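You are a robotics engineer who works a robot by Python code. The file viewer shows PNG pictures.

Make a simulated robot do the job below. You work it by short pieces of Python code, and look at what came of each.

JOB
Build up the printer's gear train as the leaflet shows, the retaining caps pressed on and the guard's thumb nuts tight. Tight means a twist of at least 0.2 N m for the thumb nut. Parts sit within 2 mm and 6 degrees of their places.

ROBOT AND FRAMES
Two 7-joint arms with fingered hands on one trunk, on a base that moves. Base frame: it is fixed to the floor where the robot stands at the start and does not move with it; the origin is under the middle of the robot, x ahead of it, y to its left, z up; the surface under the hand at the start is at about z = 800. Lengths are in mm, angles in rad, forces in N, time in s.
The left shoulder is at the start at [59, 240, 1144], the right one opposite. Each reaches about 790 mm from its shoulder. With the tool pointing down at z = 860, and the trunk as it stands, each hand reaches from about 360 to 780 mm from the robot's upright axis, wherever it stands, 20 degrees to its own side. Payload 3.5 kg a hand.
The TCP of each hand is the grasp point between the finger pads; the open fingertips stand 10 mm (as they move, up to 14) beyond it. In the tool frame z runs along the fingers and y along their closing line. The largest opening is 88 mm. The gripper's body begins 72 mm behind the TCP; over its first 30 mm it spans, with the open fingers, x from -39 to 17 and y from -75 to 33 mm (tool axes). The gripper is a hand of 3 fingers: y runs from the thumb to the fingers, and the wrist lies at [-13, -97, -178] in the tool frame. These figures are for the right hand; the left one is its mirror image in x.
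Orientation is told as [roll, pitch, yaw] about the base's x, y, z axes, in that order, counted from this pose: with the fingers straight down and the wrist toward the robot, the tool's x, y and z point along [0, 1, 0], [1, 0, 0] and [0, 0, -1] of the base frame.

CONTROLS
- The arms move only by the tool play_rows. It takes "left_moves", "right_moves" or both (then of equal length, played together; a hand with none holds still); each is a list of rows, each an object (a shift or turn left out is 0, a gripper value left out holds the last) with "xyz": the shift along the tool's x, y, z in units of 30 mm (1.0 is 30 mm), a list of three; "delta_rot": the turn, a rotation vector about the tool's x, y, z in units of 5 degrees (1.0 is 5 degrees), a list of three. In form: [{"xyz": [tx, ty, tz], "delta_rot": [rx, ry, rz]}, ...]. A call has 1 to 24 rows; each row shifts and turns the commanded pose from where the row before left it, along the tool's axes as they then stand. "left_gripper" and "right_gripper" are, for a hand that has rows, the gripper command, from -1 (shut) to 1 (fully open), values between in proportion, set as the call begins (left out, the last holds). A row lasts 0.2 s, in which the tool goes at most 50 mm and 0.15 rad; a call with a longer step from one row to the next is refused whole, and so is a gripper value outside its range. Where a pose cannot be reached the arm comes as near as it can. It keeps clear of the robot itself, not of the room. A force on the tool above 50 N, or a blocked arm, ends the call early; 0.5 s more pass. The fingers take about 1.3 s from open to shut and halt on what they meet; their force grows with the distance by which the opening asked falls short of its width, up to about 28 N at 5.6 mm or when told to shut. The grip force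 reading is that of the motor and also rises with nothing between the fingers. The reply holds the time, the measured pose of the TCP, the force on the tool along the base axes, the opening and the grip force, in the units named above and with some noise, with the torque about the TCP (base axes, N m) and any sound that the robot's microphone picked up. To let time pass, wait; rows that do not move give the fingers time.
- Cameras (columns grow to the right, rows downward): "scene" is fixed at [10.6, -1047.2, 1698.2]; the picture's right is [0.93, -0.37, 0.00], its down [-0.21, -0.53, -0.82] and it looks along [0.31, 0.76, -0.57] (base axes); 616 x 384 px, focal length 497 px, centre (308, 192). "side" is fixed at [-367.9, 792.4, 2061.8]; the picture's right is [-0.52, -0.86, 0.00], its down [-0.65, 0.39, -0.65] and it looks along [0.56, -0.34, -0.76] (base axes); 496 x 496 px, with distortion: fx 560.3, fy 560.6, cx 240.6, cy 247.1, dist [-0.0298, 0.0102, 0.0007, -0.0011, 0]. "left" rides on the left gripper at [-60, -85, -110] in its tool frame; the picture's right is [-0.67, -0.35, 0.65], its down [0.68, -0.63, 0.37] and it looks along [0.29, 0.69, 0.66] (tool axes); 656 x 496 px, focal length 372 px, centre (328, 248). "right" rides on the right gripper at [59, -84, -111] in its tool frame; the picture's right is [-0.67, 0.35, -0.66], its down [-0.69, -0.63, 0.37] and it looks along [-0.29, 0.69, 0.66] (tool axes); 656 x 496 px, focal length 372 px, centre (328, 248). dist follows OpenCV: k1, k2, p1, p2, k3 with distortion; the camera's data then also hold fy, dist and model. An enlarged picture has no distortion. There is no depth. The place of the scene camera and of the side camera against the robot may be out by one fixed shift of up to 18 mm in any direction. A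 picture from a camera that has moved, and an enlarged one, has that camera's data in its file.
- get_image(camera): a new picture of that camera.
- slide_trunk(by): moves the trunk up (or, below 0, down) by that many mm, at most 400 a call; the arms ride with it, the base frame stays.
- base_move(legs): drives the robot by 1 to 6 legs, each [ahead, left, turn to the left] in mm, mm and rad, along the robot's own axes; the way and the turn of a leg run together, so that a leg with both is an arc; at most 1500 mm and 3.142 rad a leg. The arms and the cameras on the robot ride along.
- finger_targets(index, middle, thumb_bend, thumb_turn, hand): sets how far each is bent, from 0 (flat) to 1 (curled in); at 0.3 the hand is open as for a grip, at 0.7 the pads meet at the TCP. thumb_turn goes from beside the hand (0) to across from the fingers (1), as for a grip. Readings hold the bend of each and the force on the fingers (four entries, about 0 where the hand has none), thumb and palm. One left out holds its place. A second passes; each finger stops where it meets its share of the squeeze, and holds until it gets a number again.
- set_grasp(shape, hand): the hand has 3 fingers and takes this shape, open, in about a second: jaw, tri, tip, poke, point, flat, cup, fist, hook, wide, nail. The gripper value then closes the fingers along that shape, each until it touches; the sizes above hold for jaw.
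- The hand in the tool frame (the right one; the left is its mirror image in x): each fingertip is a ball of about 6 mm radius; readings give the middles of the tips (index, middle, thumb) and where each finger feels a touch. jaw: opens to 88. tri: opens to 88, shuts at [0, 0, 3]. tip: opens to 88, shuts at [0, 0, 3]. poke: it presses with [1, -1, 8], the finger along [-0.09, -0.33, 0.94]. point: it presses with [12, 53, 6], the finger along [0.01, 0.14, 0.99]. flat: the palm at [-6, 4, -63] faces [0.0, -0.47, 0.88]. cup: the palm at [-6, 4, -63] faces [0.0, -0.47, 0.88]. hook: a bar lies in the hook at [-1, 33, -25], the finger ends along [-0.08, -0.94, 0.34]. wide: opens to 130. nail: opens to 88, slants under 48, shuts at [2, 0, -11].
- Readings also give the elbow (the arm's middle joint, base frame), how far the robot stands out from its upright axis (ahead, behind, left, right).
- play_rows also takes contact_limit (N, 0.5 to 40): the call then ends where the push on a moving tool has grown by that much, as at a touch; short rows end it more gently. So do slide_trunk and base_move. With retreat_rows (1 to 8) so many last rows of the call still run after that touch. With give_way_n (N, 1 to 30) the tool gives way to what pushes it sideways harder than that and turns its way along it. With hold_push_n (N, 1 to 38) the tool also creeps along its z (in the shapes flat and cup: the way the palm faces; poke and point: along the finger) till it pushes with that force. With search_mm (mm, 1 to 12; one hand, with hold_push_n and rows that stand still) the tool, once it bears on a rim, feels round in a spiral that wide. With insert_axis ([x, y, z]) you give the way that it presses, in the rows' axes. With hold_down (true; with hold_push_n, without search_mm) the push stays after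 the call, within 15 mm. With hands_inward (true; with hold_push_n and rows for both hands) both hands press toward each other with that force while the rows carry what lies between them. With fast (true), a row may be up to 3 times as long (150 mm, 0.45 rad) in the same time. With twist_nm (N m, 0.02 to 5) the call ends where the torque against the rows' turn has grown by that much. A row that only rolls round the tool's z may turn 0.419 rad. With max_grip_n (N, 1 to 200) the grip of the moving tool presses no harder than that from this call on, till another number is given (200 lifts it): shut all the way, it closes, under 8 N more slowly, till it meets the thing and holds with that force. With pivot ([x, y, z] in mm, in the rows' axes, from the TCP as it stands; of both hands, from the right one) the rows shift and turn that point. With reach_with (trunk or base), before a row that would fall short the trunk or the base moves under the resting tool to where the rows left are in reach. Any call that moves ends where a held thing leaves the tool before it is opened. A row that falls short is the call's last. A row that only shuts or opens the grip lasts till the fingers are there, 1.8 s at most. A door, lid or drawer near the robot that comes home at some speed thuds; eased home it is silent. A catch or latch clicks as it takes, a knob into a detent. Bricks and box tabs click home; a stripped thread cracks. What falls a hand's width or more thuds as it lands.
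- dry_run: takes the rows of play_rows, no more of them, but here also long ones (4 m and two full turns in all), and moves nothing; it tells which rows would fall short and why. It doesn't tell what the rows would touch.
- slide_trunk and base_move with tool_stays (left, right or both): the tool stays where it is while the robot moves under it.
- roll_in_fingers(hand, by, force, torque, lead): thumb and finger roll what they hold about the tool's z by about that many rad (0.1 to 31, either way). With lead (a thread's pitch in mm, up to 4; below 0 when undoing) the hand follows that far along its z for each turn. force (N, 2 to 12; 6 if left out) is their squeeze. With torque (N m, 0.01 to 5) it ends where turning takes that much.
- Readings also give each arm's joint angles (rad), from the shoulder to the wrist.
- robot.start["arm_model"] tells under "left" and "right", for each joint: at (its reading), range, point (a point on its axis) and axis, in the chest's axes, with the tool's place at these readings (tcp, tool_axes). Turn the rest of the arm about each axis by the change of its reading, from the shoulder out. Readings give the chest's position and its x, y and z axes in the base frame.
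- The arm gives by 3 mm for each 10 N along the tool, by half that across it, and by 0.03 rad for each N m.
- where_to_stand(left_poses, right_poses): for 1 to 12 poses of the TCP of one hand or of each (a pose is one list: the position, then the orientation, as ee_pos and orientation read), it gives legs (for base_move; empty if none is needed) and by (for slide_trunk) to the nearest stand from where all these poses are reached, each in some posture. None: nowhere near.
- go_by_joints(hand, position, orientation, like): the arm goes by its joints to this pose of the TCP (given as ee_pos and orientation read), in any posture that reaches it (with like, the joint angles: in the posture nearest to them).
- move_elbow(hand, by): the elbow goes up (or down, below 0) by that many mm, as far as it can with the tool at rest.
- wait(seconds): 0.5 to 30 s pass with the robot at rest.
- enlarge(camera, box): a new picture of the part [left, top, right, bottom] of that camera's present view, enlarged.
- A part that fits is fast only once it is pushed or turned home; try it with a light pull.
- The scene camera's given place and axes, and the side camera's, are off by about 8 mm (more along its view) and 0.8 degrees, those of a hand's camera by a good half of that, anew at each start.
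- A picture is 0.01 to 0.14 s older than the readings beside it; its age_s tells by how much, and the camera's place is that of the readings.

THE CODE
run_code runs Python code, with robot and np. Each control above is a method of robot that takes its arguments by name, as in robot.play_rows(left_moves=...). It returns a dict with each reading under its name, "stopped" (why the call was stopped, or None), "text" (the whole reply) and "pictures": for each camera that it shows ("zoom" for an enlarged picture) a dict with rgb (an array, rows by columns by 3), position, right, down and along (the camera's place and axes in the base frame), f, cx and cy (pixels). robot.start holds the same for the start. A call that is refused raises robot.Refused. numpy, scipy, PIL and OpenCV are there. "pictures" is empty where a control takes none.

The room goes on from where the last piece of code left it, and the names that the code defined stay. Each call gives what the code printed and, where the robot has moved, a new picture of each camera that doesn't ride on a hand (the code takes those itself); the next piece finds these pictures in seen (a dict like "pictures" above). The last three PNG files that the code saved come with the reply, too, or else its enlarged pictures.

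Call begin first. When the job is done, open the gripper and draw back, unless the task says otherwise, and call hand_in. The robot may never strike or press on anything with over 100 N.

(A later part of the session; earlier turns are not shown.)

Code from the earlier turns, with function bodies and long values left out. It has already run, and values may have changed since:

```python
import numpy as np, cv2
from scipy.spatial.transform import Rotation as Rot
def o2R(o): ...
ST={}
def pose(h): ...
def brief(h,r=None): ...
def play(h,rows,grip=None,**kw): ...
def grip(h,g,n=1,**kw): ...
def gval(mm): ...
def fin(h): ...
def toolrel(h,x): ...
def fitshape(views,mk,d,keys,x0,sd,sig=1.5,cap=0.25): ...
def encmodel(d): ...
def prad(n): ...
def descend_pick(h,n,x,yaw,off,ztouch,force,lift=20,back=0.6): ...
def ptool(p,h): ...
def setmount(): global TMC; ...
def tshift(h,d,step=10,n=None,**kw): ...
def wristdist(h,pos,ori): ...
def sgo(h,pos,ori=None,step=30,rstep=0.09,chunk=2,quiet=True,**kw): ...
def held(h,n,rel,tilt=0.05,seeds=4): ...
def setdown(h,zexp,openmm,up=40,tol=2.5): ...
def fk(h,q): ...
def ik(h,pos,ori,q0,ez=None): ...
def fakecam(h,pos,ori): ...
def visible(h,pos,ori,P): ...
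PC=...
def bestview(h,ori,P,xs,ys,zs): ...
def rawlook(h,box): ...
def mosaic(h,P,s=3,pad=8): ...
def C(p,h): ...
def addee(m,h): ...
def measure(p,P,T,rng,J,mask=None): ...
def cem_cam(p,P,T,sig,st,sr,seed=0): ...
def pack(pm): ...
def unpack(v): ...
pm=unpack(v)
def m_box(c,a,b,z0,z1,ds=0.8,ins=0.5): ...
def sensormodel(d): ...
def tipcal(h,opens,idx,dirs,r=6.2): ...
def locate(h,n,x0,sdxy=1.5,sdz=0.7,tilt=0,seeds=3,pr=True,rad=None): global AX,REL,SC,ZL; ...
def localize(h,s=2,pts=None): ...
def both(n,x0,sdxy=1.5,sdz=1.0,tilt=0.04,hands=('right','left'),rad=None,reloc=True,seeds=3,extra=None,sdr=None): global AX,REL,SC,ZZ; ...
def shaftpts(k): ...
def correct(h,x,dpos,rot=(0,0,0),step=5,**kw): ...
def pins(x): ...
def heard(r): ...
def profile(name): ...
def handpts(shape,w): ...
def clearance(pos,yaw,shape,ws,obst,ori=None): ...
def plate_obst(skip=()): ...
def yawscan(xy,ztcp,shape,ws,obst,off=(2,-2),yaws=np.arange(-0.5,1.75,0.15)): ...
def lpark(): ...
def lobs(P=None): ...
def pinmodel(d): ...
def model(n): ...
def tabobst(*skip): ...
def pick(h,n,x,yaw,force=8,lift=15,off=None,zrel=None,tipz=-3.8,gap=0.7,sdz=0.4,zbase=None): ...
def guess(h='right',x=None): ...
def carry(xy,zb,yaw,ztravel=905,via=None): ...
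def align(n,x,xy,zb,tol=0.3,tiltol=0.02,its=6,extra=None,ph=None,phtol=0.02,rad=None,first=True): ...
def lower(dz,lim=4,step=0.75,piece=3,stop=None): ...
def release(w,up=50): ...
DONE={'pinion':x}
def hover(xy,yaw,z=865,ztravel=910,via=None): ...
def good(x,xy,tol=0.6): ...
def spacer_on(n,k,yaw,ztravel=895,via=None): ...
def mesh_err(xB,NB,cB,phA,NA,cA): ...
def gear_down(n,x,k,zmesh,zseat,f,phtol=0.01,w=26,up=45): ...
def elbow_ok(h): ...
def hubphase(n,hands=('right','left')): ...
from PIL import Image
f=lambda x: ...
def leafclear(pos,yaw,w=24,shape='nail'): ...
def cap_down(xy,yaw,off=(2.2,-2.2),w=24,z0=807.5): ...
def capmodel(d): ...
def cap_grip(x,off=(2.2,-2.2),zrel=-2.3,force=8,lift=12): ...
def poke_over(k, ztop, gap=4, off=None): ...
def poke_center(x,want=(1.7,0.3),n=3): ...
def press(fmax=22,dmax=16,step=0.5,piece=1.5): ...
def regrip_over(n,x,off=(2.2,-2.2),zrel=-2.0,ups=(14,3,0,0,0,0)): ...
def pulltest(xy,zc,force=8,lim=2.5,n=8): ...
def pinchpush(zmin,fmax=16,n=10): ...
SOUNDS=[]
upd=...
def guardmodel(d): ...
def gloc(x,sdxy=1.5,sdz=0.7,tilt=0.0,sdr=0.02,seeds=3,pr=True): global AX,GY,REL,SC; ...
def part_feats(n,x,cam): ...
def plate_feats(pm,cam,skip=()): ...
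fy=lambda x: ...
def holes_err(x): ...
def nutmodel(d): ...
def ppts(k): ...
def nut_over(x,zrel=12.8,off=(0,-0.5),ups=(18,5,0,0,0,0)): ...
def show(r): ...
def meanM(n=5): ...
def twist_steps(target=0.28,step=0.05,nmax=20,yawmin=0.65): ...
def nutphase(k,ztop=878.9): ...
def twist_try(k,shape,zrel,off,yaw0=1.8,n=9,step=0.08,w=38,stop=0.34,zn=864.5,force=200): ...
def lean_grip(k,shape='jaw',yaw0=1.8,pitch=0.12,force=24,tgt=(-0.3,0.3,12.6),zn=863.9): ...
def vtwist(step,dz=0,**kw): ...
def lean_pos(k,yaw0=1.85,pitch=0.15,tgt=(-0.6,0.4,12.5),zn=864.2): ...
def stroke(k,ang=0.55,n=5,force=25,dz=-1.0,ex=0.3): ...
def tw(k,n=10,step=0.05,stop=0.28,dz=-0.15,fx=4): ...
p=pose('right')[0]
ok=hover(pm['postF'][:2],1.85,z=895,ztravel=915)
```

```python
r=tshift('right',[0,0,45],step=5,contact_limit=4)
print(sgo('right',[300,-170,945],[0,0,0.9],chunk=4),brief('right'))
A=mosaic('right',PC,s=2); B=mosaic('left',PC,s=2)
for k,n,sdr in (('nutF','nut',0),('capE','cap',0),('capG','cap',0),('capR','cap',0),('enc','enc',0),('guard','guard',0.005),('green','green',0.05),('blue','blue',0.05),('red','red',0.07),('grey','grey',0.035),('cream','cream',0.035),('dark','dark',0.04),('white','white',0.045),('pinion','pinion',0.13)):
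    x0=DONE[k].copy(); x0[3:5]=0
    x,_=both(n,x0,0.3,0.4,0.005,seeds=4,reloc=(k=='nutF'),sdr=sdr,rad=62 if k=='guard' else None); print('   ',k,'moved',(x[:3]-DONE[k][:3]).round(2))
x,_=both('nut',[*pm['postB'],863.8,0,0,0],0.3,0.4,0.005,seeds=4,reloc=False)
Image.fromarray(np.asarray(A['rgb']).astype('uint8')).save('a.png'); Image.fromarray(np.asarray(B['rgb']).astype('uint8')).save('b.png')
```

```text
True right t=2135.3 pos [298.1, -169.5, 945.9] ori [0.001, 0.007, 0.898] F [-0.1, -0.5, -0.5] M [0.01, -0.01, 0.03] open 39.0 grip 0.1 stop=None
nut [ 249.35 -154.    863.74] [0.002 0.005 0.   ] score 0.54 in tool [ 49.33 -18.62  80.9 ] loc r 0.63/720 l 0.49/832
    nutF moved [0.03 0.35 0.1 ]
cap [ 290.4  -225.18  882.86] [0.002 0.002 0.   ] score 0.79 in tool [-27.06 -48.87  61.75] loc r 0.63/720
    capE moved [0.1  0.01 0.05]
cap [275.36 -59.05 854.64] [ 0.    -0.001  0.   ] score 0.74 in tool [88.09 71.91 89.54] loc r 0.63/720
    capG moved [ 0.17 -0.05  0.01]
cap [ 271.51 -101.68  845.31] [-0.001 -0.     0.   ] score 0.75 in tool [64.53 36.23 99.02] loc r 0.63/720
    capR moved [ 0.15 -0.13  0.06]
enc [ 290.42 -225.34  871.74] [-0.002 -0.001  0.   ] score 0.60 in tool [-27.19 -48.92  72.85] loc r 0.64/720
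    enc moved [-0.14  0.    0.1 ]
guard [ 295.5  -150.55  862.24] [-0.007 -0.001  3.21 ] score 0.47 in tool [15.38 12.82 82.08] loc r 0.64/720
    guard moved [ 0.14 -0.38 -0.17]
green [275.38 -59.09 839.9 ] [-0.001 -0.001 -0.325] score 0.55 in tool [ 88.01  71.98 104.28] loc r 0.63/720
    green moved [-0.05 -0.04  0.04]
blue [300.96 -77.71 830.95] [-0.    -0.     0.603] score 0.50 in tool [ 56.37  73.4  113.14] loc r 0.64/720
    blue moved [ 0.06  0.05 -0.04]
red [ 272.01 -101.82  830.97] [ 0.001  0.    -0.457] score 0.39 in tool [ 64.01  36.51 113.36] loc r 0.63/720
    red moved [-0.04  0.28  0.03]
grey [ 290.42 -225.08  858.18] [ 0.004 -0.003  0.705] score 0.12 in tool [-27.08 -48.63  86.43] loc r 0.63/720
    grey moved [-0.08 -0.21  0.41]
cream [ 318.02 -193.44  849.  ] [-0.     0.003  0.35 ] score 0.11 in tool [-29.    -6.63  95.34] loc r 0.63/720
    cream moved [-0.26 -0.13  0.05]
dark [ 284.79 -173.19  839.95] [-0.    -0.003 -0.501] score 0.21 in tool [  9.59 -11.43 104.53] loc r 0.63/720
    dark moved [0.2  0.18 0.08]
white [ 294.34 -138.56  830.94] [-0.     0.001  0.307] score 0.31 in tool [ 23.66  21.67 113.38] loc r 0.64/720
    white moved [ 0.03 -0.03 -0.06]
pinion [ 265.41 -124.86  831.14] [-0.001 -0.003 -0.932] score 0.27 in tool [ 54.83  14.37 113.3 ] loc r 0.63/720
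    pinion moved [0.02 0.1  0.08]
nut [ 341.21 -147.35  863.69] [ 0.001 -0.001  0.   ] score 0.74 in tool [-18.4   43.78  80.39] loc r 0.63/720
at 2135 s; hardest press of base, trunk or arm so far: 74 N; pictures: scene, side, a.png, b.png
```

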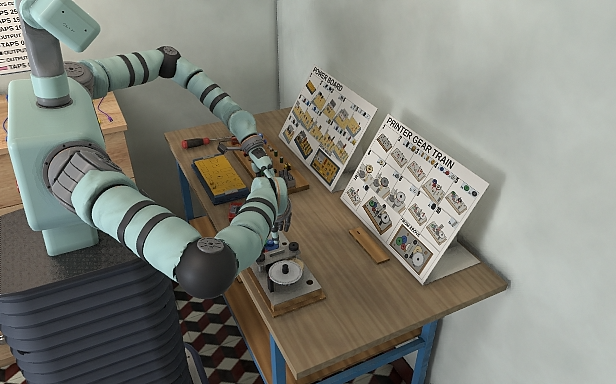

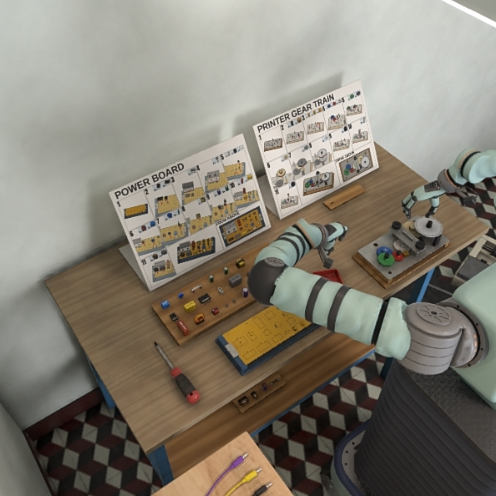

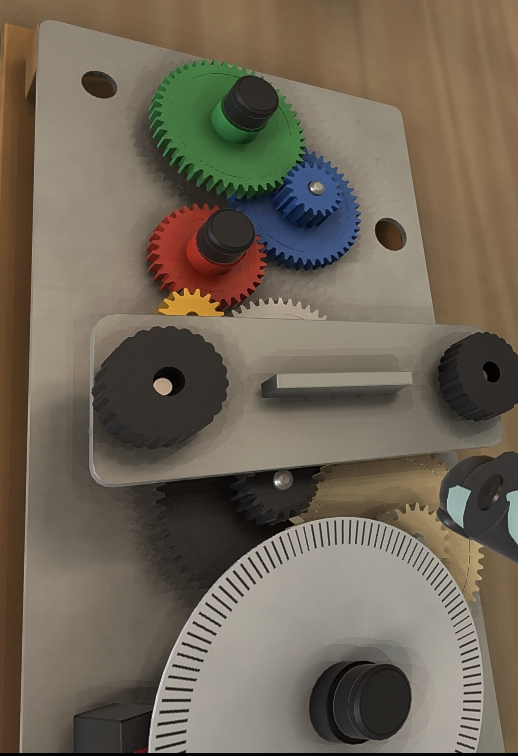

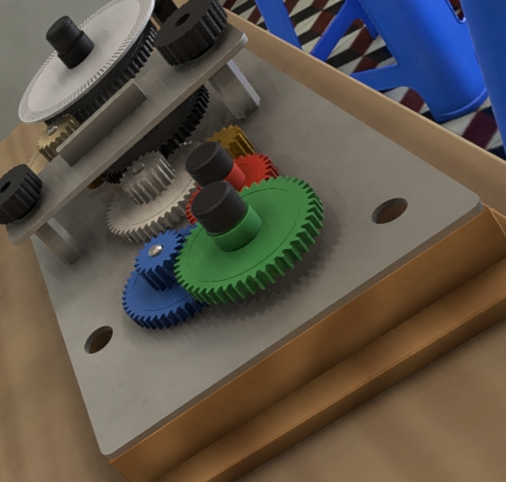

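```python
print(sgo('right',[310,-200,1000],None,chunk=4),sgo('right',[340,-380,1010],[0,0,0.6],chunk=3))
print(lpark())
upd(robot.set_grasp(shape='jaw',hand='right')); grip('right',1,6)
upd(robot.set_grasp(shape='jaw',hand='left')); grip('left',1,6)
upd(robot.wait(seconds=2)); print(brief('right'),brief('left'),ST['left_elbow'],ST['right_elbow'],SOUNDS)
a=robot.enlarge(camera='scene',box=[215,215,355,320])['pictures']['zoom']['rgb']; b=robot.enlarge(camera='side',box=[140,190,470,440])['pictures']['zoom']['rgb']
Image.fromarray(np.asarray(a).astype('uint8')).save('a.png'); Image.fromarray(np.asarray(b).astype('uint8')).save('b.png')
```

```text
True True
True
right t=2148.7 pos [339.3, -380.4, 1009.6] ori [0.003, -0.005, 0.598] F [0.4, -0.5, 0.1] M [0.0, 0.0, -0.01] open 86.6 grip 0.0 stop=None left t=2148.7 pos [348.8, 268.1, 1009.7] ori [0.001, -0.099, -0.797] F [-0.2, 0.1, 0.9] M [-0.01, -0.04, 0.01] open 81.8 grip 0.1 stop=None [74.6, 472.3, 1349.4] [-6.2, -500.5, 1266.3] [(1360.9, 'heard: snap')]
at 2149 s; hardest press of base, trunk or arm so far: 74 N; pictures: scene, side, a.png, b.png
```

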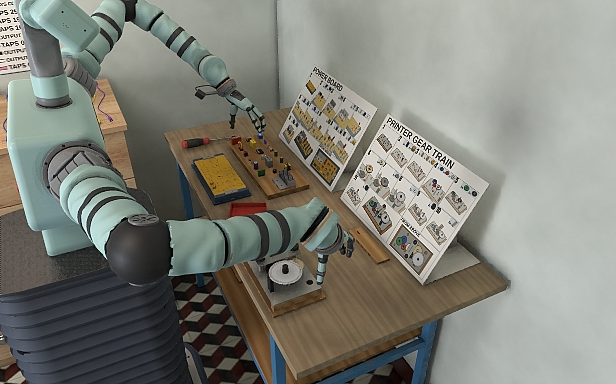

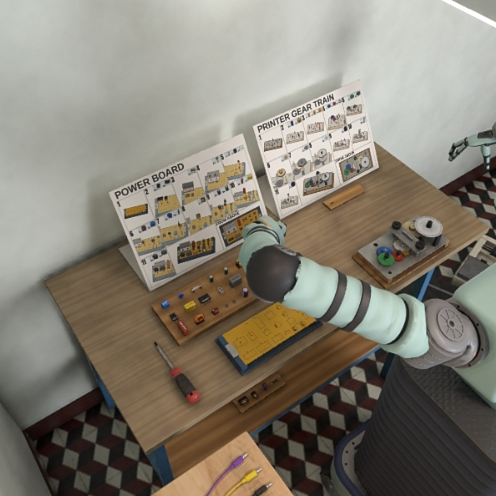

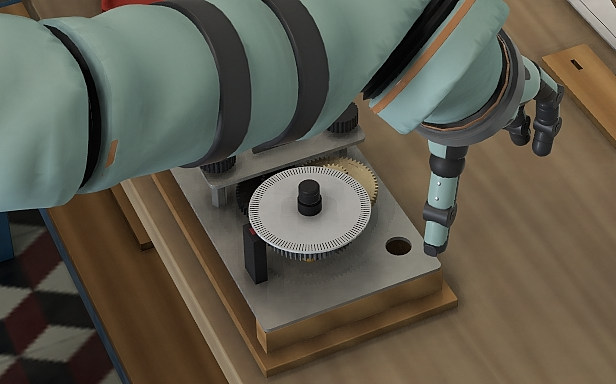

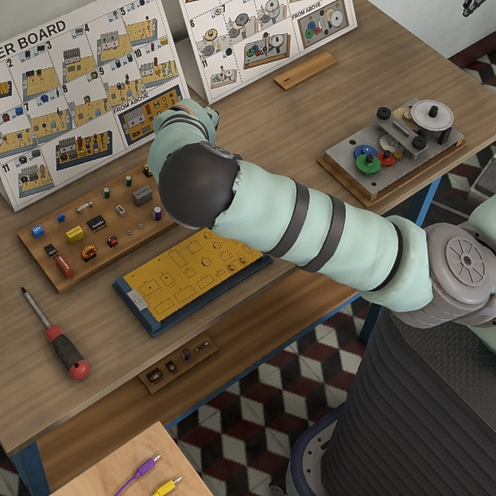

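Request:
hand_in()

```text
Handed in.
```

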